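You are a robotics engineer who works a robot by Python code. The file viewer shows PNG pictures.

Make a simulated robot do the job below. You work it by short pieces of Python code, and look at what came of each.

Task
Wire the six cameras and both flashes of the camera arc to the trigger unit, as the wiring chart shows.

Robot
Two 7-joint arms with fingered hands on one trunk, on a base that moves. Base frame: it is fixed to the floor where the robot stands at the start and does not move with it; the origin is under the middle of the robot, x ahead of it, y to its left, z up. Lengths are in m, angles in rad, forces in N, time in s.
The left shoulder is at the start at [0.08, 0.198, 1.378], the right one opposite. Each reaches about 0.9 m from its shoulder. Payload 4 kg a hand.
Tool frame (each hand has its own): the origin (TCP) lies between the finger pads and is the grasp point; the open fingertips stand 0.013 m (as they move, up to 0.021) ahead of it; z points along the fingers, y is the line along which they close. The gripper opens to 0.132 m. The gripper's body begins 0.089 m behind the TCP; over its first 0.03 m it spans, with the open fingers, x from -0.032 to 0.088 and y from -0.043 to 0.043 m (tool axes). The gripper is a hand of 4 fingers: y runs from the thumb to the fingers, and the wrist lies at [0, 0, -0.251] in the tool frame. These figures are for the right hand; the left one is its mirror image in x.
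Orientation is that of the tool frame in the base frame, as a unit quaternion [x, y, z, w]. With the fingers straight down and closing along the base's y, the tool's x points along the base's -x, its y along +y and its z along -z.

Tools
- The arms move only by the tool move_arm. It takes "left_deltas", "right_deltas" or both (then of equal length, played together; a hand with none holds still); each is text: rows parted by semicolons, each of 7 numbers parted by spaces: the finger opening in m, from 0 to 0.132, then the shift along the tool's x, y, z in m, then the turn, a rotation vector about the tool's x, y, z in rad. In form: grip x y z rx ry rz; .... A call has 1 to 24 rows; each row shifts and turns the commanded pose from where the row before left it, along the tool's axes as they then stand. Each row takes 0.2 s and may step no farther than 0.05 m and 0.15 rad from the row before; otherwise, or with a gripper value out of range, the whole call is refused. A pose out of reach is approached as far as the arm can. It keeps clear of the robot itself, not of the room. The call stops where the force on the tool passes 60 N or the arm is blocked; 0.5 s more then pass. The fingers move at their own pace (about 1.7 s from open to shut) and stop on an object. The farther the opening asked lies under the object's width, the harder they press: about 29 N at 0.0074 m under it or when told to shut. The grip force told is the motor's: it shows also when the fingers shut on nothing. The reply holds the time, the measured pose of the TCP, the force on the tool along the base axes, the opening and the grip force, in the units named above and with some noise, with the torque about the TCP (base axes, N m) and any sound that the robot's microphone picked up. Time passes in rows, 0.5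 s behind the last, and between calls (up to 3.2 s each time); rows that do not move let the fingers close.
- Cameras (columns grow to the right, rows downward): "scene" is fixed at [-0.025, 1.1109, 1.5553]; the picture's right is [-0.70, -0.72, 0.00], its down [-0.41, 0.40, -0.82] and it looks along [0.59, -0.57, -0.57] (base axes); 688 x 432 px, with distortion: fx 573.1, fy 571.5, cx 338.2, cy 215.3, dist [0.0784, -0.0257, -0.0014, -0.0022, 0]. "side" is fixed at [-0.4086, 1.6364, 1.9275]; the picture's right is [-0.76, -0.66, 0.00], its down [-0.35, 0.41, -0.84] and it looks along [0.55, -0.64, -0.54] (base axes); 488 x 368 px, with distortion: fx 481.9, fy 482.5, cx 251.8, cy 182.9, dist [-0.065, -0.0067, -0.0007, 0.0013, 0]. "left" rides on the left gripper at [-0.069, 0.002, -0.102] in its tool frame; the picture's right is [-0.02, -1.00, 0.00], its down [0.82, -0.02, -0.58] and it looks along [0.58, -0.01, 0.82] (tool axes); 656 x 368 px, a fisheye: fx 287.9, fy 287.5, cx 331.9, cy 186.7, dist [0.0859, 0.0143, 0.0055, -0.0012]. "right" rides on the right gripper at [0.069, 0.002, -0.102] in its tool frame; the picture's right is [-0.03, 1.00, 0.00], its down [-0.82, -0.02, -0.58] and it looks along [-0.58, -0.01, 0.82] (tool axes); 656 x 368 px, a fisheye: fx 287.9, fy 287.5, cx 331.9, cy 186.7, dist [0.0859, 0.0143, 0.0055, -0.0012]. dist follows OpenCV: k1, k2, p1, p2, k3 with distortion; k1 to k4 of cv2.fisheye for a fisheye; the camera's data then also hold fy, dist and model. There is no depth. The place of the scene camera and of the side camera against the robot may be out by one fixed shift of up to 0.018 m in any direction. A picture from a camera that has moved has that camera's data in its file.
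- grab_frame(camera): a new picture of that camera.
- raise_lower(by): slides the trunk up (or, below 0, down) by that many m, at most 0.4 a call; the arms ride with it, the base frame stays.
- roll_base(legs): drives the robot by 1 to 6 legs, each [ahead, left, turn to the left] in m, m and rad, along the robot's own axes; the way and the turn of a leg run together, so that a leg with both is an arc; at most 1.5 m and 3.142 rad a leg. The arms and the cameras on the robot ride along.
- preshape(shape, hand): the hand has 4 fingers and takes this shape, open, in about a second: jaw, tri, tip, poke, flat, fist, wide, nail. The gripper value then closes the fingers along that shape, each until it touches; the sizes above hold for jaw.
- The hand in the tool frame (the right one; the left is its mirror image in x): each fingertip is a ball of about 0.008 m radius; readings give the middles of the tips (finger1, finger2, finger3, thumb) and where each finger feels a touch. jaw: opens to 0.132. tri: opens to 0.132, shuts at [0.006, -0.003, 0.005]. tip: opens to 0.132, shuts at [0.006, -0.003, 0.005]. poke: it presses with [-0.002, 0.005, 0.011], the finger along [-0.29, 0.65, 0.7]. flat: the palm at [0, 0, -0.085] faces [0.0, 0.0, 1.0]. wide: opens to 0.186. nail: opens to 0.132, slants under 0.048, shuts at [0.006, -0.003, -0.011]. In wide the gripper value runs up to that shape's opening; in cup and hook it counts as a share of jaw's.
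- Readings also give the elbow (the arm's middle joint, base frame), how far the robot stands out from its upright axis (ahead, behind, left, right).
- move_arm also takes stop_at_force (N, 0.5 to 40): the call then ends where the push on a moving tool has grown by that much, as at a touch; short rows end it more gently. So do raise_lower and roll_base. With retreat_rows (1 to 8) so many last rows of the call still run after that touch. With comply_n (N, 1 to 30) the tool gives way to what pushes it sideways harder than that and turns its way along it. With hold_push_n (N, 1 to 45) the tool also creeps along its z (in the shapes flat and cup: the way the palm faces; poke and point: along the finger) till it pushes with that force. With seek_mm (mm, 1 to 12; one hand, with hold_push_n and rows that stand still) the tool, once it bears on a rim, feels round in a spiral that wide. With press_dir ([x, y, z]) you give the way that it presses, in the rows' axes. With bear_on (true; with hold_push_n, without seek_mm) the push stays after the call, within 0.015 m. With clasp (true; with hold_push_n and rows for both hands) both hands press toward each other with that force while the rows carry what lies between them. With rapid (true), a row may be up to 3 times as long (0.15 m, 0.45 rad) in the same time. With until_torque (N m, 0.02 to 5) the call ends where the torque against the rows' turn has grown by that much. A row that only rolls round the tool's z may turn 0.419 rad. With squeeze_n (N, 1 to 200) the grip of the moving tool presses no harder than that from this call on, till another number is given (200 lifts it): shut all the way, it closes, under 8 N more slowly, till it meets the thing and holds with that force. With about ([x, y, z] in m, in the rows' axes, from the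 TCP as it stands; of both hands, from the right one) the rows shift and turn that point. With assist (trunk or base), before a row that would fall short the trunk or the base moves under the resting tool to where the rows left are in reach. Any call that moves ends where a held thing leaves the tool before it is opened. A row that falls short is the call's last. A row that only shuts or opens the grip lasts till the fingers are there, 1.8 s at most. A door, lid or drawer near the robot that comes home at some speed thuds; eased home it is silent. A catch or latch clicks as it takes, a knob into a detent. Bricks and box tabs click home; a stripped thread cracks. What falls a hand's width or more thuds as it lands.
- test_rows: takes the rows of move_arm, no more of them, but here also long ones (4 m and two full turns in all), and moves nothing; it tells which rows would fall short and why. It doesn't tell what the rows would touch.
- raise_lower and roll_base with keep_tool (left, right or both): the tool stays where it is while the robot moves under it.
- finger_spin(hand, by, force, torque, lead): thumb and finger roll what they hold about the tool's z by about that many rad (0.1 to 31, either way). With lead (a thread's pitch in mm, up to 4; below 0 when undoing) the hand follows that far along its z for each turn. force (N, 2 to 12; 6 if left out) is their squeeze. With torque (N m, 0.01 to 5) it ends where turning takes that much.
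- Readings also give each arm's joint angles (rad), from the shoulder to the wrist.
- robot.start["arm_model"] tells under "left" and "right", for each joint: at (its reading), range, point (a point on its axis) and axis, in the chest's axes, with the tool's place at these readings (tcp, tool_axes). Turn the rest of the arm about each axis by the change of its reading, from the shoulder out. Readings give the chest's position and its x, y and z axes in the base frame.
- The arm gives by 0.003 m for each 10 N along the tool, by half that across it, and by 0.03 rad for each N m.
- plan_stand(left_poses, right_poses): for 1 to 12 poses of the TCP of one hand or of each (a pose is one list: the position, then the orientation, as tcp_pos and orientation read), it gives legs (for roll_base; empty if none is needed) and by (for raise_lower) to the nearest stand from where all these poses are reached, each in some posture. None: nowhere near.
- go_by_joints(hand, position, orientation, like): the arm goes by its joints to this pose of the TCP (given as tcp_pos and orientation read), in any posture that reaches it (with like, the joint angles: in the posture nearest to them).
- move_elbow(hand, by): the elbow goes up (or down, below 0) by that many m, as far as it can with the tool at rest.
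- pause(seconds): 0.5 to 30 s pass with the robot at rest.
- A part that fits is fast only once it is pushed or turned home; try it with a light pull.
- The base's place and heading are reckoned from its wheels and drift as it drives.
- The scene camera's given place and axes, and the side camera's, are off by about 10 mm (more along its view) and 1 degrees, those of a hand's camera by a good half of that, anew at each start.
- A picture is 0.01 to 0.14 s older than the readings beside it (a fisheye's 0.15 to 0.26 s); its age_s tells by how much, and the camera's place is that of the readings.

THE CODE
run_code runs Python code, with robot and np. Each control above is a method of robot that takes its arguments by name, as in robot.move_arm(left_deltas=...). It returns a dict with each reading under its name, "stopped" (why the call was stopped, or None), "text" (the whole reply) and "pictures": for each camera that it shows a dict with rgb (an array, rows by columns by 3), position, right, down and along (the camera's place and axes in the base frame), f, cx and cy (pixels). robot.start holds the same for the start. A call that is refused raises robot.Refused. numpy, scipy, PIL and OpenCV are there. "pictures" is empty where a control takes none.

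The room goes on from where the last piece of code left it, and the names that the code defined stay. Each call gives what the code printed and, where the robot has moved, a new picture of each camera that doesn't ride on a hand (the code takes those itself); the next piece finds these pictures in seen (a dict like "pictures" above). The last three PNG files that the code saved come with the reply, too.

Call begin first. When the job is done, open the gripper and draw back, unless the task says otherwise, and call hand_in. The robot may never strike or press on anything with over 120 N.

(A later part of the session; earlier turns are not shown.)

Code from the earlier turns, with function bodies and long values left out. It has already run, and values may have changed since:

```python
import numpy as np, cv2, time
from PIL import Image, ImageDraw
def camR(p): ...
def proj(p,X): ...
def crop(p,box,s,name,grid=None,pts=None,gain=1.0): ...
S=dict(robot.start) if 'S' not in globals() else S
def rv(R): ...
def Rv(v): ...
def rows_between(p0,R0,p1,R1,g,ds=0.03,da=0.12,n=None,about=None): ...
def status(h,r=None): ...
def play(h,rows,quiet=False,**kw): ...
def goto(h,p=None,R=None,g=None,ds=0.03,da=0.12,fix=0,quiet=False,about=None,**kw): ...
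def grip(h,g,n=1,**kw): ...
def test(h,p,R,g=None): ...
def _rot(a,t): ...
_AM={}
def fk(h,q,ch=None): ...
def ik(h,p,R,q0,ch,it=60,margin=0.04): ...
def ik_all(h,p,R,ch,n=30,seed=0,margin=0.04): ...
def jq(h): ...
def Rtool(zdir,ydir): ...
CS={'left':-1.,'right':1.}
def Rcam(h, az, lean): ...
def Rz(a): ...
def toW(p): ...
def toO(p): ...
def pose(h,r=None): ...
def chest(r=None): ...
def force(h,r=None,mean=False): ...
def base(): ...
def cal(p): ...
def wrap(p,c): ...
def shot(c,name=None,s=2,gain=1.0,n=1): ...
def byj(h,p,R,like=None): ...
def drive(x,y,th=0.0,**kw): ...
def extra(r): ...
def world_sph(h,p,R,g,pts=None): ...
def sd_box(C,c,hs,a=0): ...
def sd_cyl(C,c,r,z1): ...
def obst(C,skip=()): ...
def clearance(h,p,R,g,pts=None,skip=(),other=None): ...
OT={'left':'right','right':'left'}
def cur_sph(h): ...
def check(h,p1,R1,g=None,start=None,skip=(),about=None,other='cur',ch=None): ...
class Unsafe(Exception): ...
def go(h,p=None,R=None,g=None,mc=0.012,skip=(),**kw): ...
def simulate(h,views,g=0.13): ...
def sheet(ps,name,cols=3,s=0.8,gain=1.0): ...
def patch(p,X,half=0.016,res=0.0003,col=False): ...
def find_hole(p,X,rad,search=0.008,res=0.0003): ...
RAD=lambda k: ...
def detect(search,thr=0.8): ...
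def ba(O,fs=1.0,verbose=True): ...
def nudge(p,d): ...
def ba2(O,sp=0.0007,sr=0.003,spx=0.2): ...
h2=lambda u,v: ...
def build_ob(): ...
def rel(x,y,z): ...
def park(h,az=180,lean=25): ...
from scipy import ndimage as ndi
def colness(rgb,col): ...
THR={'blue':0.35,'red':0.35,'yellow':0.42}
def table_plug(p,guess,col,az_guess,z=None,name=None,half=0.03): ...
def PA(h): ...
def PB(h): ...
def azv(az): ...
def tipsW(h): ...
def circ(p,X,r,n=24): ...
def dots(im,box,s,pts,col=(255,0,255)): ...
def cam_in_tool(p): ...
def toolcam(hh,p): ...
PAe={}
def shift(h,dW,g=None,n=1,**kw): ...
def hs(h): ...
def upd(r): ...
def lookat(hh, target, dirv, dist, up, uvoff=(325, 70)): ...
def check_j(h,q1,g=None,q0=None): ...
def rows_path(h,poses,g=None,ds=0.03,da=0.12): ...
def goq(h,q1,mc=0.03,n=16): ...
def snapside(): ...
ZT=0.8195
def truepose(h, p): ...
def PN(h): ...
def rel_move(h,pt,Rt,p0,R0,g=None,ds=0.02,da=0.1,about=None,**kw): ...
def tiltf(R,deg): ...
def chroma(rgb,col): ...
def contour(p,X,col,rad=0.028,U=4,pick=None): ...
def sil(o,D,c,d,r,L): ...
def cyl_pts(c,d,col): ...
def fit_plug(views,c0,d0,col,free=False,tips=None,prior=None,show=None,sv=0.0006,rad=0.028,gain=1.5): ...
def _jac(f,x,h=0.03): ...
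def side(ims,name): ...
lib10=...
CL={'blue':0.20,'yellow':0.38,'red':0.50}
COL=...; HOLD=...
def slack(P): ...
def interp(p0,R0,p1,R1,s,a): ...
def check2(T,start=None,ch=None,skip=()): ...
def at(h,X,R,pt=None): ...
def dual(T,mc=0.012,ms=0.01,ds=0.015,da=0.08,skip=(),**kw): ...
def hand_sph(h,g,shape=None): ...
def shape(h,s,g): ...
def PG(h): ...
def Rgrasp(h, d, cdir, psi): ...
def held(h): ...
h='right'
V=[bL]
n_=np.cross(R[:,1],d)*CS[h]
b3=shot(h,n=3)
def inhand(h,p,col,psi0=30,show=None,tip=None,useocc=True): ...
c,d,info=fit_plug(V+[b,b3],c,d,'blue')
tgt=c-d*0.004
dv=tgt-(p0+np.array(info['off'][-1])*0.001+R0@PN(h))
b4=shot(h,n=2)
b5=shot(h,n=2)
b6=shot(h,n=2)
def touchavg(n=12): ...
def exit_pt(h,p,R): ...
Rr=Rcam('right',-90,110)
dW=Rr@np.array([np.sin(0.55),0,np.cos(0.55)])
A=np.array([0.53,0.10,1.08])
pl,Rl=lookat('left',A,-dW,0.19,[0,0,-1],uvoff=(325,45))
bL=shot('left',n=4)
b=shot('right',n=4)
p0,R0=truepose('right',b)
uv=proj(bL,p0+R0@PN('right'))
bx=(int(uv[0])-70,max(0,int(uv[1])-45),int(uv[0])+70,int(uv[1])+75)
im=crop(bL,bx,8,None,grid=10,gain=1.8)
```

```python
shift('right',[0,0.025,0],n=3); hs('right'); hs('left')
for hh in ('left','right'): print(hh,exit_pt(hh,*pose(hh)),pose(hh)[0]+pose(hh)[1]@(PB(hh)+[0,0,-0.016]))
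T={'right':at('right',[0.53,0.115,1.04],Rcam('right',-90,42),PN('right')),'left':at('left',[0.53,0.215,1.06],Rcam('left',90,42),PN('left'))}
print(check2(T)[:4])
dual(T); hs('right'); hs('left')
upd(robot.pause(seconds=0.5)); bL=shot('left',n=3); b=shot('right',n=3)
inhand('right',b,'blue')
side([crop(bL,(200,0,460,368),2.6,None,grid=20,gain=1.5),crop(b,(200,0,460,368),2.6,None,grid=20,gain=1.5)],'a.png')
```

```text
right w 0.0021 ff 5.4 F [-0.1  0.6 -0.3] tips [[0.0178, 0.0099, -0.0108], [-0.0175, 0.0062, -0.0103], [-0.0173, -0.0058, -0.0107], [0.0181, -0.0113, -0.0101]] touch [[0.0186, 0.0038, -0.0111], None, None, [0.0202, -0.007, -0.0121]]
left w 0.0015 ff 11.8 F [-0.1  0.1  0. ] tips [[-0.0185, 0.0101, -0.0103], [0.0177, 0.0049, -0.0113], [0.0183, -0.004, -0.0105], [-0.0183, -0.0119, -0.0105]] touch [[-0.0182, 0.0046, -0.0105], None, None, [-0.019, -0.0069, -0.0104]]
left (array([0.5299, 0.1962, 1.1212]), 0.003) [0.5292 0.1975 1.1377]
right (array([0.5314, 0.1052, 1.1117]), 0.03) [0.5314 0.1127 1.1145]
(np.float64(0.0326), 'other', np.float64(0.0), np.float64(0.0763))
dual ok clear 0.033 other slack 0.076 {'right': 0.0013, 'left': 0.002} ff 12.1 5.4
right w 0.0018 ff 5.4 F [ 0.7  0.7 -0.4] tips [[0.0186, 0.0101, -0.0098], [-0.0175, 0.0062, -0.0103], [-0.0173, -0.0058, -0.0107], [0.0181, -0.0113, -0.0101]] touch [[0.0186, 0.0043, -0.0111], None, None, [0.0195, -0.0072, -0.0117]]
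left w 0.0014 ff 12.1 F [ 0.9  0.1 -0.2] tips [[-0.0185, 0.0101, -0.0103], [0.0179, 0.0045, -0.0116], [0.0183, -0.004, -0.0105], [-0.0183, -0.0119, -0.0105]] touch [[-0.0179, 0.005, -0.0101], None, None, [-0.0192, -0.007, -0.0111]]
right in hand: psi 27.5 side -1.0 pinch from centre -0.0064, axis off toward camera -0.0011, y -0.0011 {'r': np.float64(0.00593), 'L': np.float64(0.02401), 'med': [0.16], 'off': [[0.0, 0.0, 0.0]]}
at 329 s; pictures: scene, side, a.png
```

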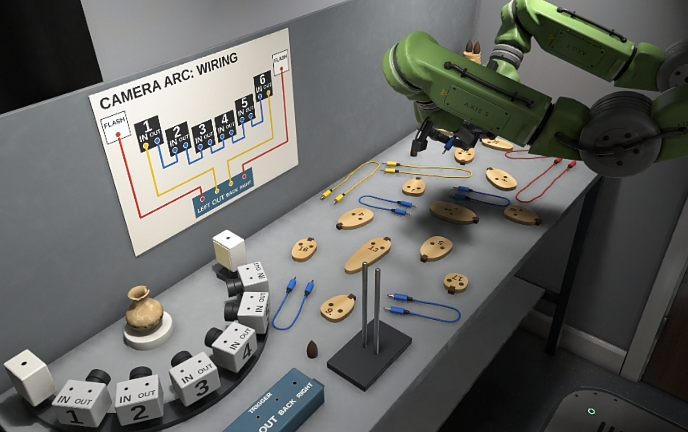

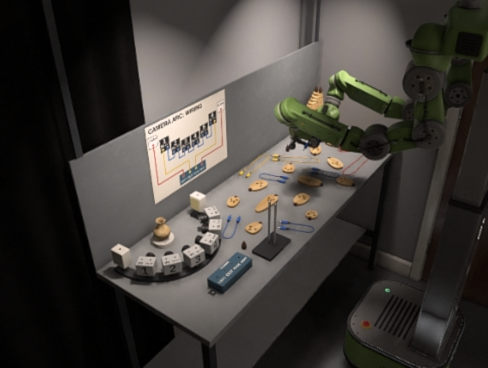

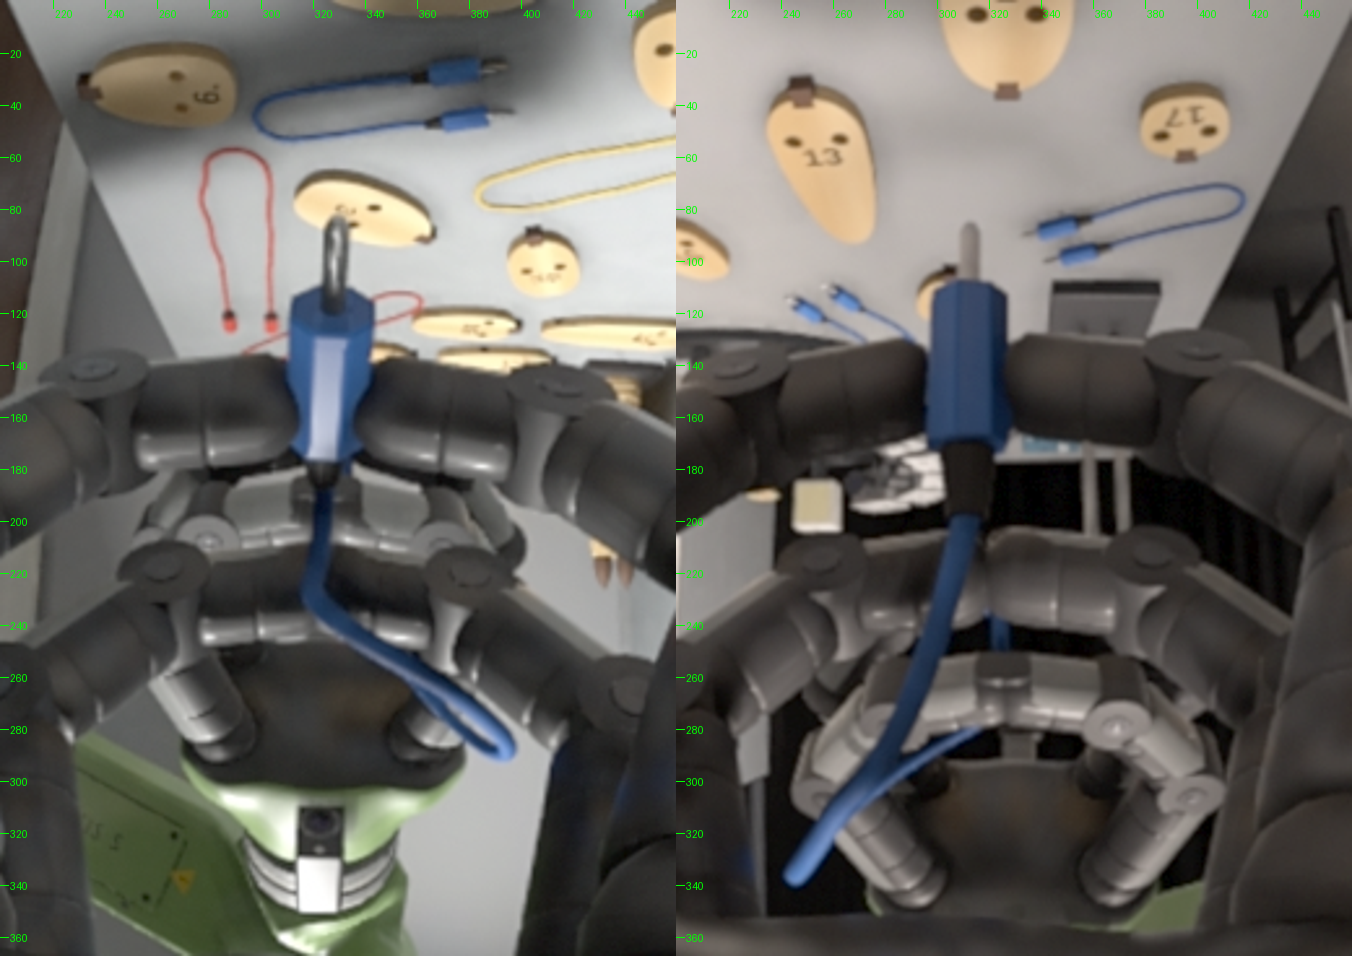

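```python
lib10=lib10.replace("return c0+x[:3]*0.001,d,r+x[5]*0.001,L+x[6]*0.001,Lp,x[7:].reshape(-1,3)*0.001","return c0+x[:3]*0.001,d,r+x[5]*0.001,L+x[6]*0.001,Lp,x[7:7+3*nv].reshape(-1,3)*0.001")
lib10=lib10.replace("e=sil(o,Ds[i],c,d,r,L)/px","e=sil(o,Ds[i],c,d,r+x[7+3*nv+j]*0.001,L+x[7+4*nv+j]*0.001)/px")
lib10=lib10.replace("x=np.zeros(7+3*nv)","x=np.zeros(7+5*nv)").replace("out.append(x[3:5]*0.05/0.5)","out.append(x[3:5]*0.05/0.5); out.append(x[7+3*nv:7+4*nv]/0.3); out.append(x[7+4*nv:]/0.4)")
lib10=lib10.replace("DIM={'blue':[0.0057,0.024,0.014],'yellow':[0.0057,0.024,0.014],'red':[0.007,0.024,0.014]}","if 'DIM' not in globals(): DIM={'blue':[0.006,0.024,0.014],'yellow':[0.006,0.024,0.014],'red':[0.007,0.024,0.014]}")
lib10=lib10.replace("info={'r':round(r,5),'L':round(L,5),","info={'r':round(float(r),5),'L':round(float(L),5),'use':use,")
open('lib10.py','w').write(lib10); exec(lib10)
lib13 = r'''
CL.update(blue=0.19,yellow=0.385,red=0.445)
SG={'left':1,'right':-1}
def exit_pt(h,p,R):
    if HOLD[h]: return p+R@(PB(h)+[0,0,-0.016]),0.04
    return None,0
def find_plug(views,X0,col,half=(0.06,0.06,0.07),step=0.003):
    g=[np.arange(-a,a+1e-9,step)+x for a,x in zip(half,X0)]; P=np.stack(np.meshgrid(*g,indexing='ij'),-1).reshape(-1,3); P=P[P[:,2]>ZT+0.03]; sc=np.full(len(P),9.)
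    for p in views:
        m=(colness(p['rgb'],col)>THR[col]).astype(np.uint8); dt=ndi.distance_transform_edt(cv2.morphologyEx(m,cv2.MORPH_CLOSE,np.ones((3,3),np.uint8)))
        uv=proj(p,P); v=ndi.map_coordinates(dt,[uv[:,1],uv[:,0]],order=1,cval=0)*np.linalg.norm(P-p['position'],axis=1)/290
        sc=np.minimum(sc,np.minimum(v,0.0065))
    m=sc.max(); Q=P[sc>0.75*m]; b=P[np.argmax(sc)]; Q=Q[np.linalg.norm(Q-b,axis=1)<0.025]
    print('found',Q.mean(0),'thick %.4f'%m,len(Q))
    if m<0.003: raise Unsafe('no plug found')
    return Q.mean(0)
def look(h,n=3,wait=0.5):
    upd(robot.pause(seconds=wait)); return shot(h,n=n)
def survey(h,X0,col,az0=None,lean=42,show='a.png',dz=0.0):
    az0=SG[h]*90 if az0 is None else az0; V=[]; X0=np.array(X0,float)
    for da in (-SG[h]*30,SG[h]*45):
        for so in (0.10,0.13,0.16):
            try:
                go(h,*at(h,X0+azv(az0+da)*so+[0,0,dz],Rcam(h,az0+da,lean),PN(h)),quiet=True); V.append(look(h)); break
            except Unsafe as ex: print(ex)
    X=find_plug(V,X0,col)
    c,d,info=fit_plug(V,X,[0,0,-1],col,show=show); print(c,d,info)
    return c,d,V
def choose(h,c,d,az0=None,psis=(35,),mc=0.012):
    az0=SG[h]*90 if az0 is None else az0; out=[]
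    for psi in psis:
        for da in (0,15,-15,30,-30,45,-45,60):
            R=Rgrasp(h,d,azv(az0+SG[h]*da)+[0,0,0],psi); n_=np.cross(R[:,1],d)*CS[h]; tgt=c-d*BACK[COL[0]]
            p1,_=at(h,tgt+n_*0.055,R,PN(h)); p2,_=at(h,tgt,R,PN(h))
            c1=check(h,p1,R)
            if c1[2]>0.001 or c1[0]<mc: continue
            c2=check(h,p2,R,start=(p1,R,c1[3]))
            if c2[2]>0.001 or c2[0]<mc: continue
            rg=_AM[h][5]; qm=min(np.min(c2[3][4:]-rg[4:,0]),np.min(rg[4:,1]-c2[3][4:]))
            out.append((min(c2[0],0.03)-abs(da)*0.0002-(psi-35)*0.001+min(qm,0.3)*0.03,da,psi,R,n_,c2[0]))
        if out: break
    if not out: raise Unsafe('no grasp')
    b=max(out,key=lambda x:x[0]); print('grasp da',b[1],'psi',b[2],'z',b[3][:,2].round(2),'clear %.3f'%b[5]); return b[3],b[4]
BACK={'blue':0.004,'yellow':0.004,'red':0.004}
def approach(h,c,d,V,col,az0=None,show='a.png',bias=0.0):
    R,n_=choose(h,c,d,az0,psis=(35,40,45)); bk=BACK[col]
    go(h,*at(h,c-d*bk+n_*0.055,R,PN(h)),quiet=True); V=V+[look(h)]
    # two close side views, turned about the plug's axis
    for ang in (50,-50):
        Q=Rv(d*np.radians(ang)); done=False
        for sc in (1,0.7):
            Q=Rv(d*np.radians(ang*sc))
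            try: go(h,*at(h,c-d*bk+Q@n_*0.06,Q@R,PN(h)),quiet=True); V.append(look(h)); done=True
            except Unsafe as ex: pass
            if done: break
    go(h,*at(h,c-d*bk+n_*0.055,R,PN(h)),quiet=True); V.append(look(h))
    c,d,info=fit_plug(V,c,d,col); print(c,d,info)
    R=Rgrasp(h,d,n_,np.degrees(np.arccos(R[:,2]@d))); n_=np.cross(R[:,1],d)*CS[h]
    p0,R0=truepose(h,V[-1]); p0=p0+np.array(info['off'][-1])*0.001
    rel_move(h,*at(h,c-d*bk+n_*bias,R,PN(h)),p0,R0,ds=0.006)
    V.append(look(h,wait=0.8))
    c2,d2,info=fit_plug(V[-1:],c,d,col,show=show,prior=lambda cc,dd:np.r_[(cc-c)@n_/0.0002,(dd-d)@n_/0.02])
    p0,R0=truepose(h,V[-1]); dv=c2-d2*bk+n_*bias-(p0+R0@PN(h)); print('left to do: y %.4f axial %.4f n %.4f'%(dv@R[:,1],dv@d,dv@n_),info['med'])
    dv=dv-n_*(dv@n_)*0.5
    if np.linalg.norm(dv)>0.006: raise Unsafe('plug moved')
    if np.linalg.norm(dv)>0.0005: shift(h,dv)
    return c2,d2,n_
def close(h,sq=12,name='b.png'):
    grip(h,0.0,n=1,squeeze_n=5); grip(h,0.0,n=3); grip(h,0.0,n=4,squeeze_n=sq)
    ok=held(h); print('held',ok,'ff',S[h+'_finger_force'])
    if ok: HOLD[h]='nail2'; touchavg(8)
    p=shot(h,n=2); crop(p,(250,60,390,260),3,name,grid=20,gain=1.7); return p
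def release(h,back=0.05):
    assert held(OT[h]) and S[OT[h]+'_finger_force']>4,'other hand does not hold'
    grip(h,0.018); grip(h,0.04); HOLD[h]=None
    p,R=pose(h); go(h,p+azv(SG[h]*90)*back-R[:,2]*0.015,quiet=True,ds=0.01); grip(h,0.03)
'''
open('lib13.py','w').write(lib13); exec(lib13)
dual({'right':at('right',[0.535,0.125,1.03],Rcam('right',-90,38),PN('right')),'left':at('left',[0.53,0.20,1.12],Rcam('left',90,50),PN('left'))},ms=0.0)
release('right')
pl,Rl=pose('left'); X0=exit_pt('left',pl,Rl)[0]-[0,0,0.14]; print(X0)
c,d,V=survey('right',X0,'blue')
```

```text
dual ok clear 0.039 other slack 0.011 {'right': 0.0014, 'left': 0.0039} ff 11.8 5.4
[0.5275 0.1739 1.0055]
found [0.5507 0.1566 1.0052] thick 0.0043 4
[0.5525 0.153  1.0128] [-0.0769  0.3931 -0.9163] {'r': 0.00594, 'L': 0.02399, 'use': [0, 1], 'med': [0.15, 0.17], 'off': [[0.3, 0.1, 0.2], [-0.1, -0.1, -0.2]]}
at 341 s; pictures: scene, side, a.png
```

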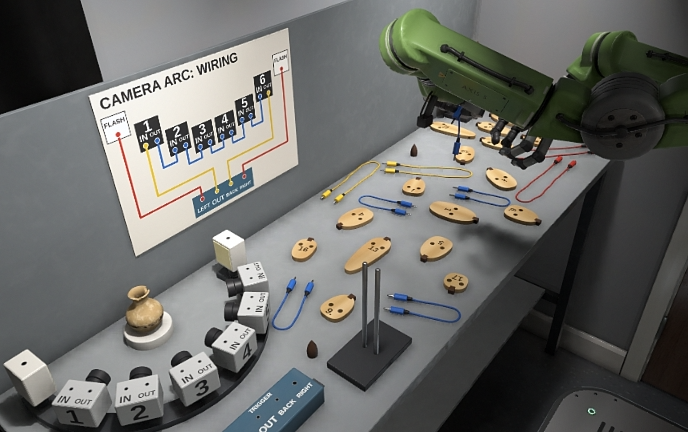

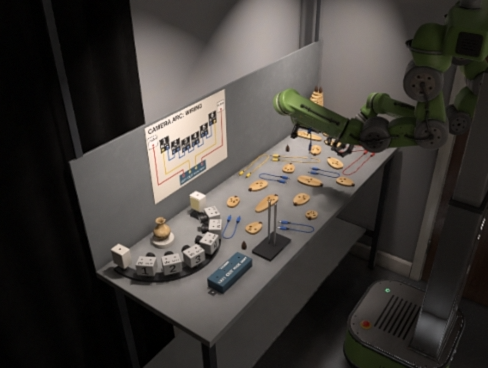

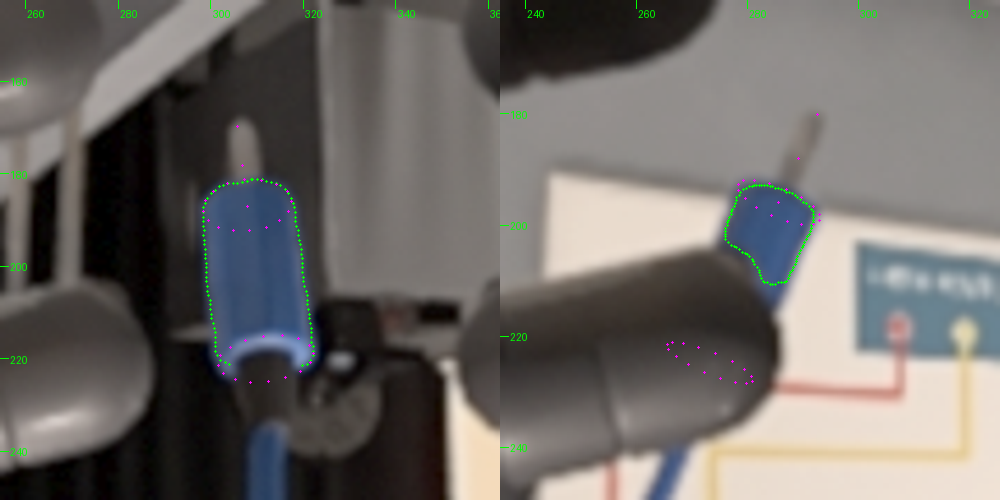

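```python
c,d,n_=approach('right',c,d,V,'blue')
p=close('right')
side([Image.open('a.png'),Image.open('b.png')],'a.png'); import os; os.remove('b.png')
```

```text
grasp da 0 psi 35 z [-0.04  0.85 -0.53] clear 0.055
[0.5526 0.1531 1.0133] [-0.08    0.379  -0.9219] {'r': 0.00593, 'L': 0.02398, 'use': [0, 1, 2, 3, 4, 5], 'med': [0.13, 0.18, 0.14, 0.15, 0.29, 0.15], 'off': [[0.4, 0.3, 0.7], [0.0, -0.1, 0.3], [-0.8, 0.1, -0.9], [-0.0, 0.3, 1.0], [-0.0, -0.1, -0.1], [1.5, -0.0, -0.5]]}
left to do: y -0.0004 axial -0.0013 n -0.0002 [0.14]
held True ff 12.5
left touch [[-0.0179, 0.0051, -0.0111], [-0.0191, -0.0071, -0.0109]] offset cam-side 0.0005 z -0.0002
right touch [[0.0191, 0.005, -0.0101], [0.019, -0.007, -0.0111]] offset cam-side 0.0011 z 0.0002
at 364 s; pictures: scene, side, a.png
```

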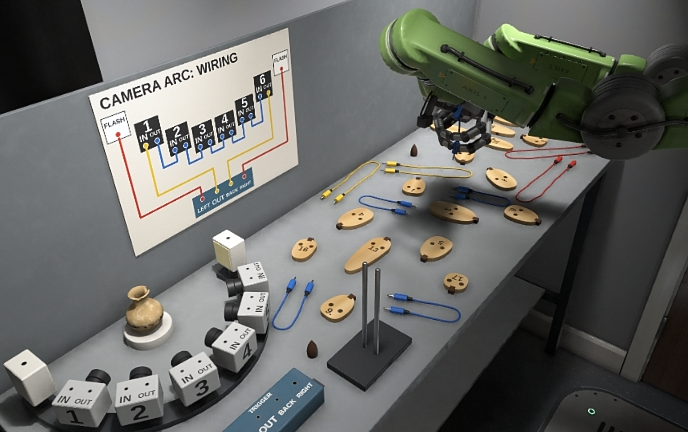

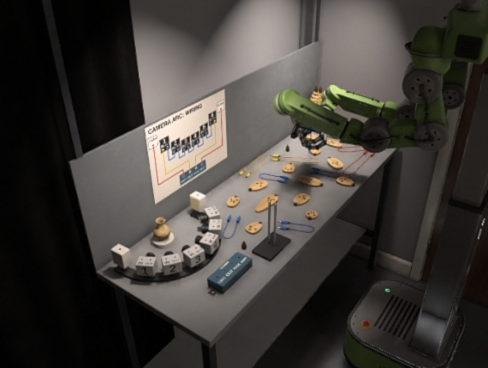

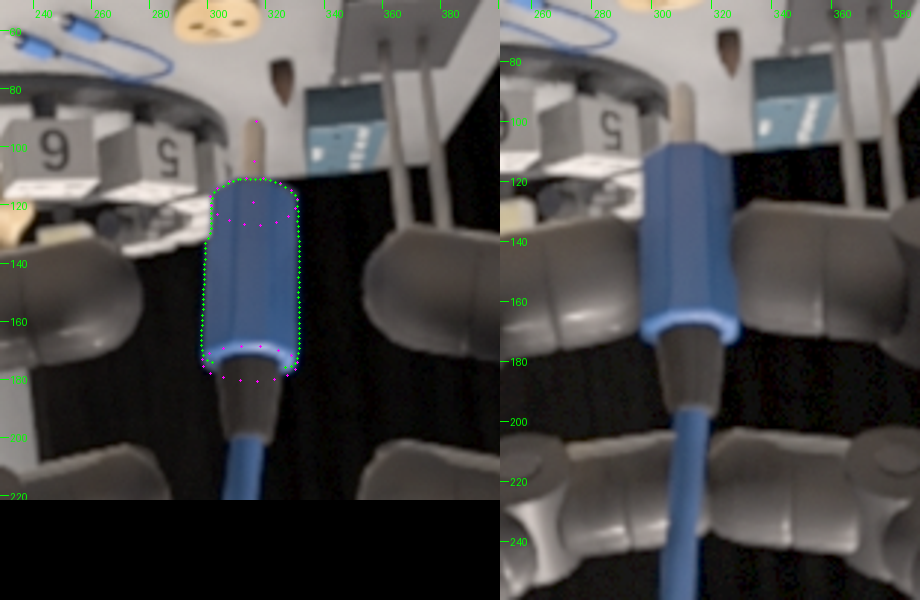

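```python
def swap(hup,x=0.535,y=0.16,z=1.13,dz=0.085,lean=50,lean2=42):
    hd=OT[hup]; s=SG[hup]
    mid={hup:at(hup,[x,y+s*0.055,z-dz/2],Rcam(hup,s*90,lean),PN(hup)),hd:at(hd,[x,y-s*0.055,z-dz/2],Rcam(hd,-s*90,lean2),PN(hd))}
    end={hup:at(hup,[x,y+s*0.04,z],Rcam(hup,s*90,lean),PN(hup)),hd:at(hd,[x,y-s*0.035,z-dz],Rcam(hd,-s*90,lean2),PN(hd))}
    s0=slack({hh:pose(hh) for hh in HOLD})
    dual(mid,ms=min(0.005,s0-0.001)); dual(end,ms=0.0)
swap('right'); print(held('right'),held('left'))
release('left')
X0=exit_pt('right',*pose('right'))[0]-[0,0,0.14]; print(X0)
c,d,V=survey('left',X0,'blue',dz=0.04); hs('right')
```

```text
dual ok clear 0.034 other slack 0.025 {'right': 0.0016, 'left': 0.002} ff 12.1 5.4
dual ok clear 0.041 other slack 0.018 {'right': 0.0013, 'left': 0.0025} ff 11.9 5.2
True True
[0.5367 0.1429 1.0172]
left err [ 0.0303  0.0038 -0.001 ] ang 0.418 F [-0.1, 0.0, 0.5] w 0.0288
fell short
left err [ 0.0479 -0.0149 -0.0004] ang 0.389 F [0.8, 0.4, -0.6] w 0.0289
fell short
left err [ 0.0646 -0.0329  0.0007] ang 0.360 F [0.3, 0.8, 0.1] w 0.0289
fell short
found [0.4835 0.0893 0.9908] thick 0.0065 154
[0.5273 0.1523 1.0199] [-0.0116 -0.0365 -0.9993] {'r': 0.00604, 'L': 0.024, 'use': [0], 'med': [0.2], 'off': [[0.1, -0.0, -0.0]]}
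right w 0.003 ff 5.5 F [ 0.7 -0.3 -0.7] tips [[0.0185, 0.0098, -0.0098], [-0.0182, 0.0065, -0.0112], [-0.0181, -0.0066, -0.0123], [0.0189, -0.0116, -0.0115]] touch [[0.0197, 0.0052, -0.011], None, None, [0.0197, -0.0072, -0.0112]]
at 379 s; pictures: scene, side, a.png
```

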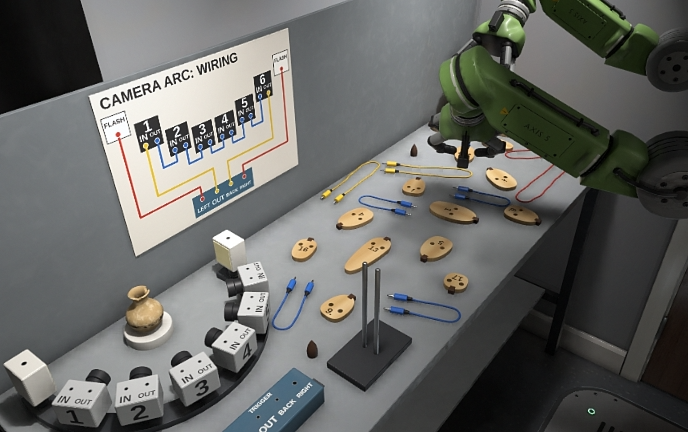

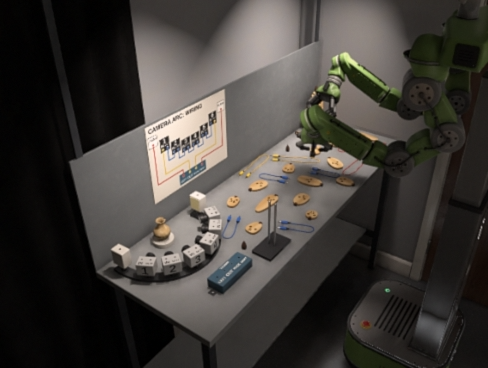

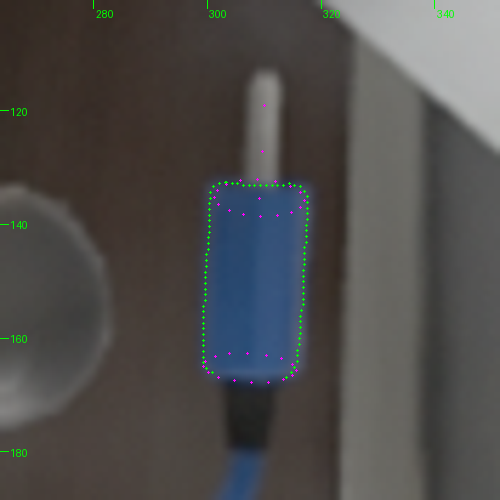

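```python
print(S['text']); print(clearance('left',*pose('left'),0.03,fk('left',jq('left'),chest())[2],(),cur_sph('right')))
print(test('left',*at('left',X0+azv(135)*0.13+[0,0,0.04],Rcam('left',135,42),PN('left')))['text'])
print(rv(pose('left')[1]@Rcam('left',135,42).T))
```

```text
t: 379.1
left_tcp_pos: [0.478, 0.2593, 1.0623]
left_orientation: [0.81, -0.464, 0.311, 0.178]
left_wrist_force: [0.3, 0.8, 0.1]
left_moment: [0.03, 0.0, 0.0]
left_gripper_width: 0.0289
left_finger_force: 0.0
left_shape: nail
left_fingertips: [[-0.0187, 0.0225, -0.011], [0.0181, 0.0228, -0.0105], [0.0179, -0.0235, -0.011], [-0.0177, -0.023, -0.011]]
left_joint angles: [0.323, -0.641, 1.276, 1.405, 1.646, -2.356, -1.873]
left_elbow: [0.1291, 0.2794, 1.1435]
right_tcp_pos: [0.5211, 0.1944, 1.1352]
right_orientation: [0.673, -0.607, -0.313, -0.283]
right_wrist_force: [0.7, -0.2, -0.7]
right_moment: [-0.02, 0.01, -0.01]
right_gripper_width: 0.003
right_finger_force: 5.5
right_shape: nail
right_fingertips: [[0.0185, 0.0098, -0.0098], [-0.0182, 0.0065, -0.0112], [-0.0181, -0.0066, -0.0123], [0.0189, -0.0116, -0.0115]]
right_touch: [[0.0197, 0.0052, -0.011], -, -, [0.0197, -0.0072, -0.0112]]
right_joint angles: [-0.199, -0.208, 1.25, 1.066, 1.646, -2.203, -1.824]
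right_elbow: [0.272, -0.0862, 1.1732]
left joints allow a turn about the tool's z of: [1.745, -0.524]
trunk travel left (down, up): [-0.802, 0.038]
robot x, y, heading: [0.0477, 0.0629, 0.113]
stands out: [0.552, 0.275, 0.359, 0.277]
chest position: [0.0509, 0.0665, 1.392]
chest axes: [[0.9935, 0.1135, -0.0026], [-0.1135, 0.9935, -0.0006], [0.0025, 0.0009, 1.0]]
stops so far: 2
stopped in row 2 (left hand): the arm was blocked (arm near the robot's body); the commanded pose is now the measured one
(np.float64(0.07410753396090633), 'other')
every row is in reach
left fingertips at the last pose, as now bent (base frame): [[0.402, 0.26, 1.058], [0.423, 0.244, 1.082], [0.452, 0.279, 1.082], [0.431, 0.296, 1.058]]
[ 0.0001 -0.0002 -0.3596]
at 380 s; pictures: scene, side
```

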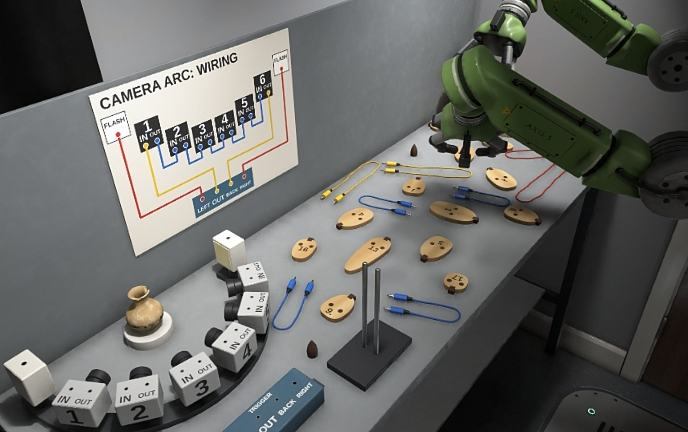

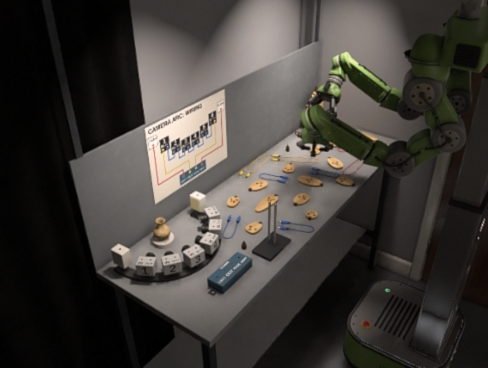

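```python
lib14 = r'''
class Short(Exception): pass
_clear0=clearance if '_clear0' not in globals() else _clear0
def clearance(h,p,R,g,pts=None,skip=(),other=None):
    c=_clear0(h,p,R,g,pts,skip,other)
    if pts is not None:
        cc,A=CH[0] or chest(); e=A.T@(pts[2]-cc)
        if e[0]<0.03:
            m=abs(e[1])-0.170+0.012
            if m<c[0] and m<0.012: c=(m,'trunk')
    return c
CH=[None]
def go(h,p=None,R=None,g=None,mc=0.012,skip=(),**kw):
    p0,R0=pose(h); p=p0 if p is None else np.array(p,float); R=R0 if R is None else R
    c,k,e,q=check(h,p,R,g,skip=skip,about=kw.get('about'))
    if c<mc or e>0.003: raise Unsafe('%s clearance %.4f to %s, ik err %.4f q %s'%(h,c,k,e,q.round(2)))
    r=goto(h,p,R,g,**kw)
    if r['stopped'] and not kw.get('stop_at_force'): raise Short(r['stopped'])
    if np.linalg.norm(pose(h)[0]-p)>0.008 and not kw.get('stop_at_force'): raise Short('fell short '+r['text'][-300:])
    return r
'''
open('lib14.py','w').write(lib14); exec(lib14)
goto('left',*at('left',[0.56,0.27,1.05],Rcam('left',95,42),PN('left')))
shift('right',[0.055,0,0],n=8)
X0=np.array([0.582,0.152,1.02])
c,d,V=survey('left',X0,'blue',dz=0.03)
c,d,n_=approach('left',c,d,V,'blue',bias=0.0015)
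p=close('left')
side([Image.open('a.png'),Image.open('b.png')],'a.png'); os.remove('b.png')
```

```text
>> stops so far: 2
left err [-0.0008 -0.0012 -0.0005] ang 0.006 F [0.8, 0.0, 0.0] w 0.0289
   >> stops so far: 2
left clearance 0.0089 to trunk, ik err 0.0000 q [ 0.24 -0.84  1.31  1.46  1.19 -1.82 -1.94]
left clearance -0.0053 to trunk, ik err 0.0000 q [ 0.34 -0.92  1.34  1.49  1.25 -1.87 -2.  ]
left clearance -0.0214 to trunk, ik err 0.0000 q [ 0.45 -0.99  1.37  1.51  1.32 -1.94 -2.06]
found [0.549  0.0987 0.999 ] thick 0.0065 127
[0.5815 0.1519 1.0187] [ 0.0167 -0.0171 -0.9997] {'r': 0.00601, 'L': 0.024, 'use': [0], 'med': [0.18], 'off': [[0.0, -0.0, -0.0]]}
grasp da 0 psi 35 z [ 0.01 -0.59 -0.81] clear 0.023
[0.5879 0.1583 1.022 ] [ 0.2322  0.3184 -0.9191] {'r': 0.00591, 'L': 0.02395, 'use': [0, 1, 2, 3, 4], 'med': [0.13, 0.13, 0.13, 0.16, 0.15], 'off': [[1.8, -1.2, 0.6], [0.5, 0.2, -0.2], [-0.7, 1.0, 0.2], [-0.2, -0.0, -0.5], [-0.8, 0.0, 0.2]]}
   >> stops so far: 2
left to do: y 0.0011 axial -0.0020 n -0.0006 [0.18]
   >> stops so far: 2
   >> stops so far: 2
   >> stops so far: 2
   >> stops so far: 2
held True ff 11.8
left touch [[-0.017, 0.0039, -0.0021], [-0.0156, -0.0072, -0.0017]] offset cam-side -0.0017 z 0.0089
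right touch [[0.0191, 0.0048, -0.011], [0.02, -0.0068, -0.012]] offset cam-side 0.0016 z -0.0007
at 407 s; pictures: scene, side, a.png
```

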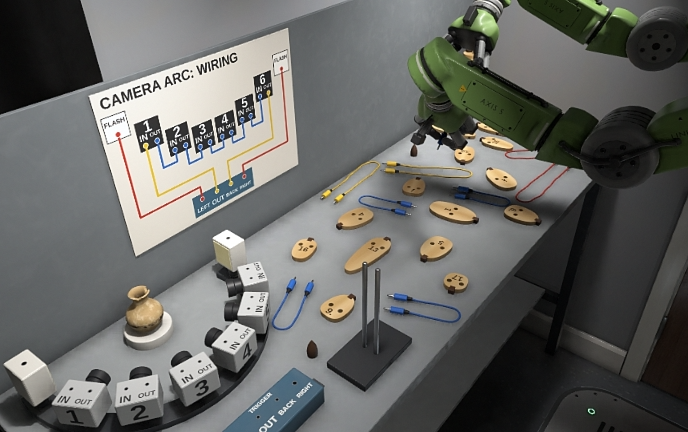

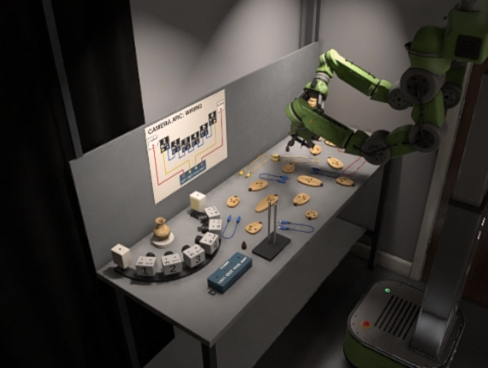

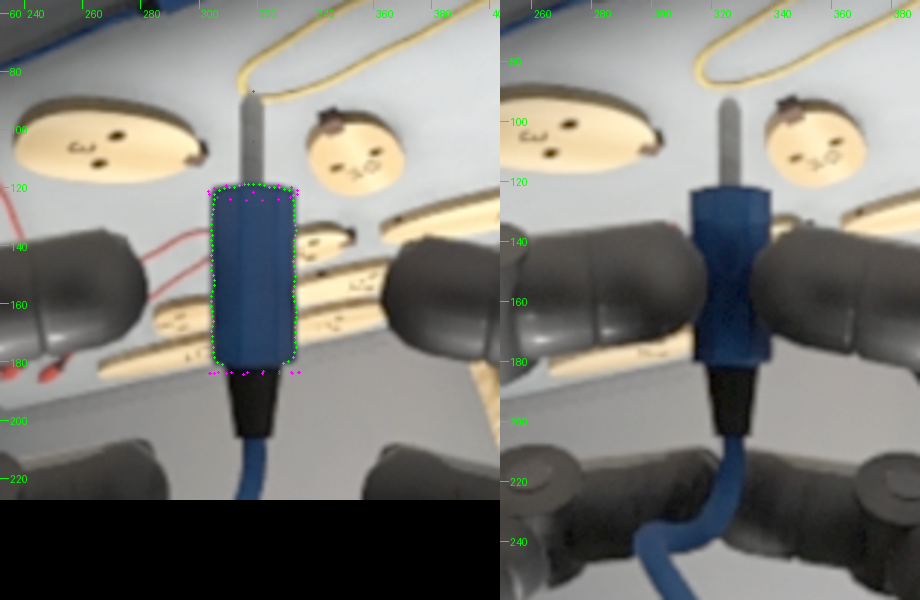

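```python
lib15 = r'''
def extra(r):
    known=('t:','left_','right_','trunk','robot x','stands','chest','left joints','right joints','stops so far')
    for l in r['text'].split('\n'):
        if l.strip() and not l.startswith(known): print('   >>',l)
def inview(p,X,m=14):
    c=(X-p['position'])@camR(p); uv=proj(p,X)
    return c[2]>0.3*np.linalg.norm(c) and m<uv[0]<656-m and m<uv[1]<368-m
def occl(p):
    out=[]
    for hh in ('left','right'):
        pp,RR=pose(hh); L=hand_sph(hh,S[hh+'_gripper_width'] if not HOLD[hh] else 0.008)[:28]; C=L[:,:3]@RR.T+pp
        out+=[(x,r) for x,r in zip(C,L[:,3])]
    return out
def survey(h,X0,col,az0=None,lean=42,show='a.png',dz=0.03):
    az0=SG[h]*90 if az0 is None else az0; V=[]; X0=np.array(X0,float)
    for das in ((-30,-15),(40,25,10)):
        done=False
        for da in das:
            for so in (0.10,0.13):
                try:
                    a_=az0+SG[h]*da; go(h,*at(h,X0+azv(a_)*so+[0,0,dz],Rcam(h,a_,lean),PN(h)),quiet=True); V.append(look(h)); done=True; break
                except Unsafe as ex: pass
            if done: break
    if len(V)<2: print('only',len(V),'views')
    vo=shot(OT[h],n=3)
    X=find_plug(V if len(V)>1 else V+[vo],X0,col)
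    if inview(vo,X): V.append(vo)
    c,d,info=fit_plug(V,X,[0,0,-1],col,show=show); print(c,d,info)
    return c,d,V
def approach(h,c,d,V,col,az0=None,show='a.png',bias=0.0008,extra_views=True):
    R,n_=choose(h,c,d,az0,psis=(35,40,45)); bk=BACK[col]; psi=np.degrees(np.arccos(R[:,2]@d))
    go(h,*at(h,c-d*bk+n_*0.055,R,PN(h)),quiet=True)
    V=list(V)
    if extra_views:
        for ang in (45,-45):
            for sc in (1,0.7):
                Q=Rv(d*np.radians(ang*sc))
                try: go(h,*at(h,c-d*bk+Q@n_*0.06,Q@R,PN(h)),quiet=True); V.append(look(h)); break
                except Unsafe as ex: pass
        go(h,*at(h,c-d*bk+n_*0.055,R,PN(h)),quiet=True)
    V.append(look(h))
    c,d,info=fit_plug(V,c,d,col); print(c,d,info['med'],info['off'])
    R=Rgrasp(h,d,n_,psi); n_=np.cross(R[:,1],d)*CS[h]
    p0,R0=truepose(h,V[-1]); p0=p0+np.array(info['off'][-1])*0.001
    c1=check(h,*at(h,c-d*bk,R,PN(h)))
    if c1[0]<0.008 or c1[2]>0.002: raise Unsafe('final approach '+str(c1[:3]))
    rel_move(h,*at(h,c-d*bk+n_*bias,R,PN(h)),p0,R0,ds=0.006)
    return centre(h,c,d,col,show,bias)
def centre(h,c,d,col,show='a.png',bias=0.0008,iters=3):
    bk=BACK[col]; cs=c.copy()
    for it in range(iters):
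        W=[look(h,wait=0.8)]; vo=shot(OT[h],n=3)
        if inview(vo,c): W.append(vo)
        p0,R0=truepose(h,W[0]); n_=np.cross(R0[:,1],d)*CS[h]; n_/=np.linalg.norm(n_); d0=d.copy()
        c,d,info=fit_plug(W,c,d,col,show=show,prior=lambda cc,dd:np.r_[(dd-d0)/0.08])
        dv=c-d*bk+n_*bias-(p0+np.array(info['off'][0])*0.001+R0@PN(h))
        print('to do: y %.4f axial %.4f n %.4f | plug moved n %.4f | psi %.0f'%(dv@R0[:,1],dv@d,dv@n_,(c-cs)@n_,np.degrees(np.arccos(R0[:,2]@d))),info['med'],info['off'])
        if np.linalg.norm(dv)>0.015: raise Unsafe('plug moved')
        if np.linalg.norm(dv)>0.0005: shift(h,dv)
        if abs(dv@n_)<0.0012 and np.linalg.norm(dv)<0.002: break
    return c,d,n_
def two(a='a.png',b='b.png'):
    side([Image.open(a),Image.open(b)],a); os.remove(b)
'''
open('lib15.py','w').write(lib15); exec(lib15)
release('left')
dual({'right':at('right',[0.59,0.12,1.13],Rcam('right',-90,30),PN('right'))})
X0=np.array([0.588,0.158,1.015])
c,d,V=survey('left',X0,'blue',show='c.png')
c,d,n_=approach('left',c,d,V,'blue')
```

```text
dual ok clear 0.053 other slack 9.000 {'right': 0.0016} ff 0.0 4.6
found [0.5868 0.1596 1.0069] thick 0.0051 17
[0.5873 0.1616 1.0076] [ 0.2473  0.3202 -0.9145] {'r': 0.00591, 'L': 0.02398, 'use': [0, 1, 2], 'med': [0.1, 0.14, 0.11], 'off': [[-0.2, 0.3, -0.0], [0.5, 0.1, 0.2], [0.0, -0.3, -0.2]]}
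grasp da 60 psi 40 z [ 0.74 -0.09 -0.67] clear 0.017
[0.5871 0.1624 1.0077] [ 0.2381  0.3066 -0.9216] [0.1, 0.15, 0.14, 0.19, 0.1, 0.27] [[-0.7, 0.6, -0.1], [0.4, 0.2, -0.1], [-0.2, 0.0, 0.1], [0.9, 0.4, 0.1], [0.2, -0.6, -0.0], [-0.0, -0.1, 0.3]]
to do: y 0.0042 axial -0.0006 n -0.0166 | plug moved n -0.0165 | psi 45 [0.18, 0.17] [[-0.1, 0.3, 0.1], [0.2, -0.1, -0.0]]
Traceback (most recent call last):
  File "code59", line 72, in <module>
    c,d,n_=approach('left',c,d,V,'blue')
           ~~~~~~~~^^^^^^^^^^^^^^^^^^^^^
Unsafe: plug moved
at 434 s; pictures: scene, side, c.png, a.png
```

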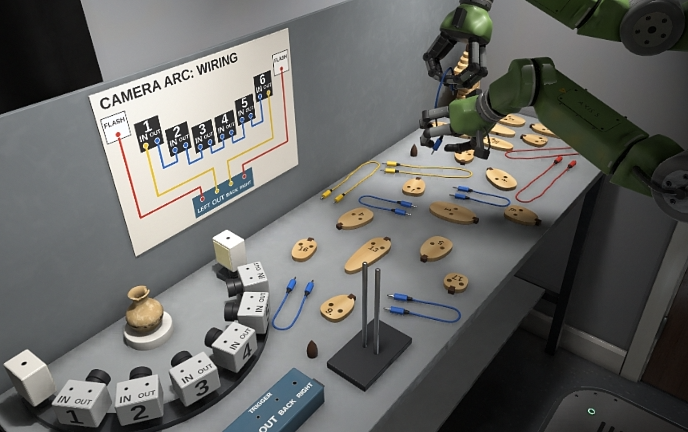

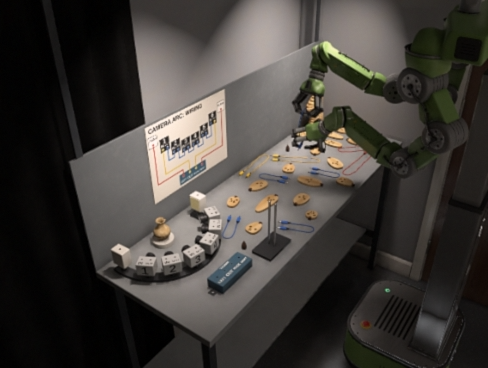

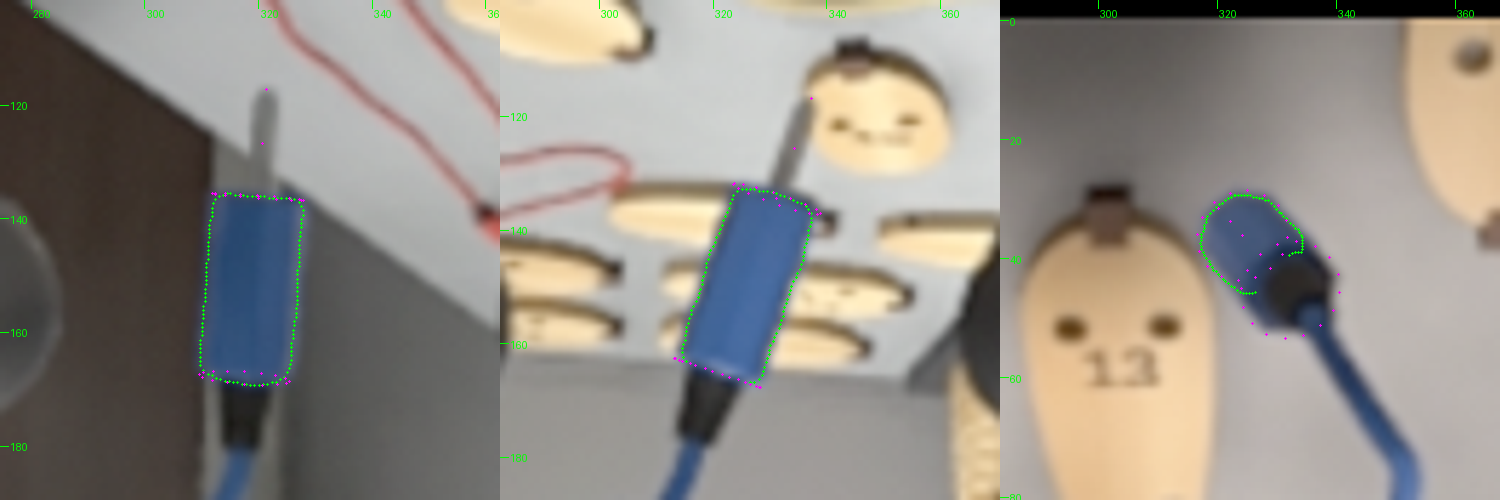

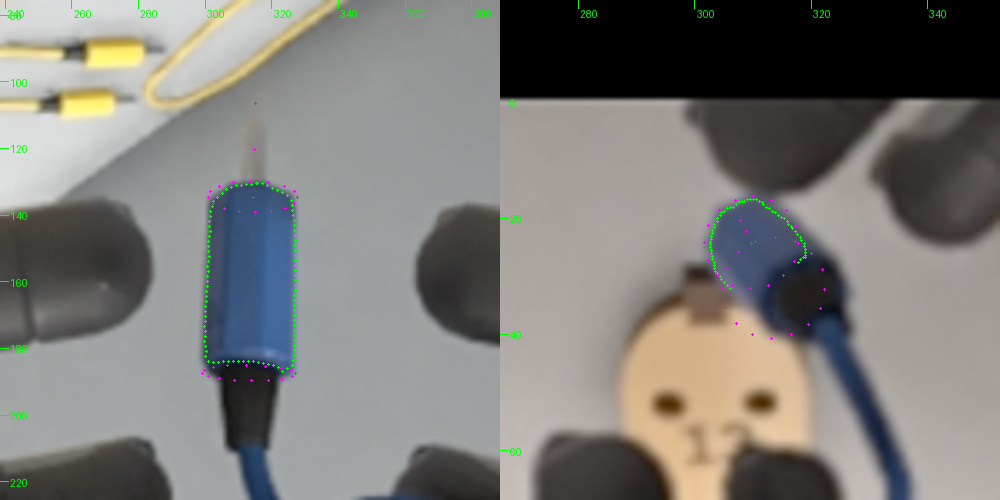

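```python
a=shot('left',n=2); b=shot('right',n=2)
side([crop(a,(180,60,500,368),2.4,None,grid=20,gain=1.6),crop(b,(180,0,500,308),2.4,None,grid=20,gain=1.6)],'a.png')
crop(shot('scene',n=2),(400,20,540,170),6,'b.png',gain=1.6)
```

```text
at 434 s; pictures: a.png, b.png
```

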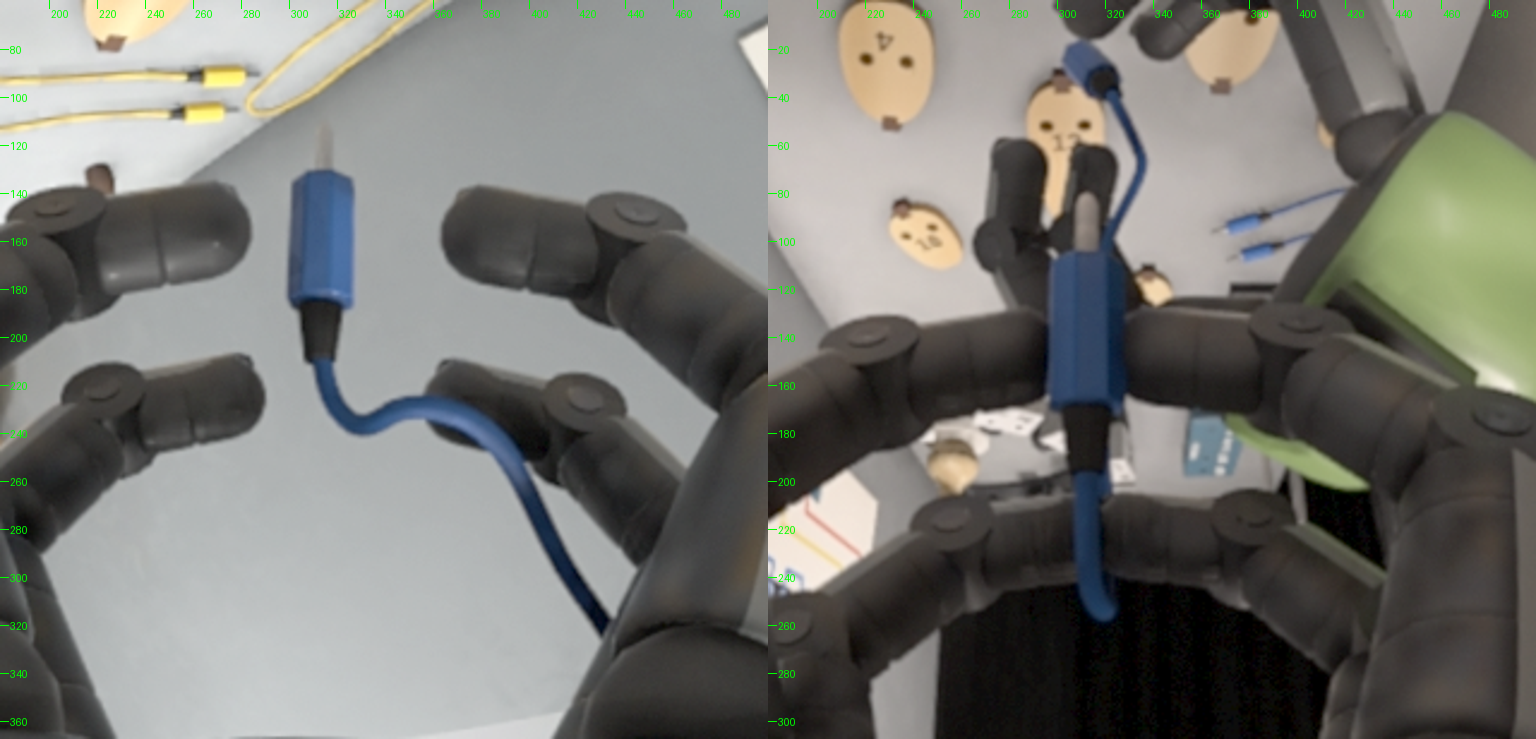

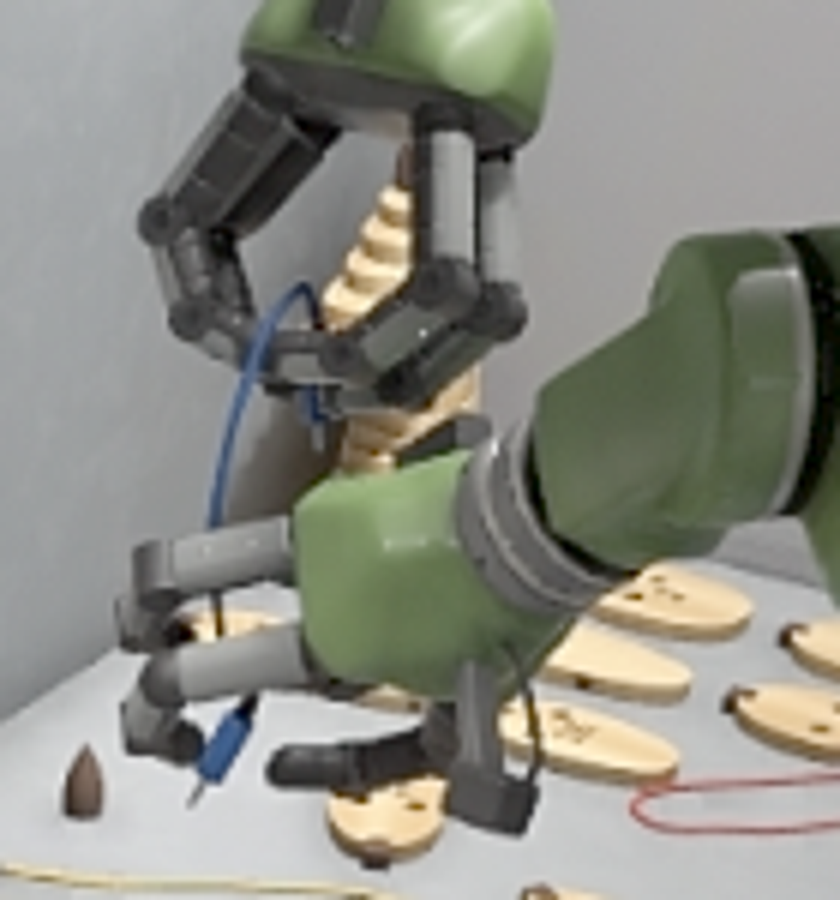

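```python
h='left'
print(clearance(h,*pose(h),0.08,None,(),cur_sph('right')))
grip(h,0.075); upd(robot.pause(seconds=1)); a0=shot(h,n=2)
grip(h,0.03); grip(h,0.03,n=2)
c=np.array([0.5871,0.1624,1.0077]); d=np.array([0.2381,0.3066,-0.9216])
try: c,d,n_=centre(h,c,d,'blue')
except Unsafe as ex: print(ex)
side([crop(a0,(180,60,500,368),2,None,grid=20,gain=1.6),crop(shot(h,n=2),(180,60,500,368),2,None,grid=20,gain=1.6)],'b.png')
```

```text
(np.float64(0.015582507061928272), 'other')
to do: y 0.0047 axial -0.0002 n -0.0162 | plug moved n -0.0162 | psi 43 [0.19, 0.2] [[0.0, 0.5, 0.1], [0.2, -0.1, -0.0]]
plug moved
at 439 s; pictures: scene, side, a.png, b.png
```

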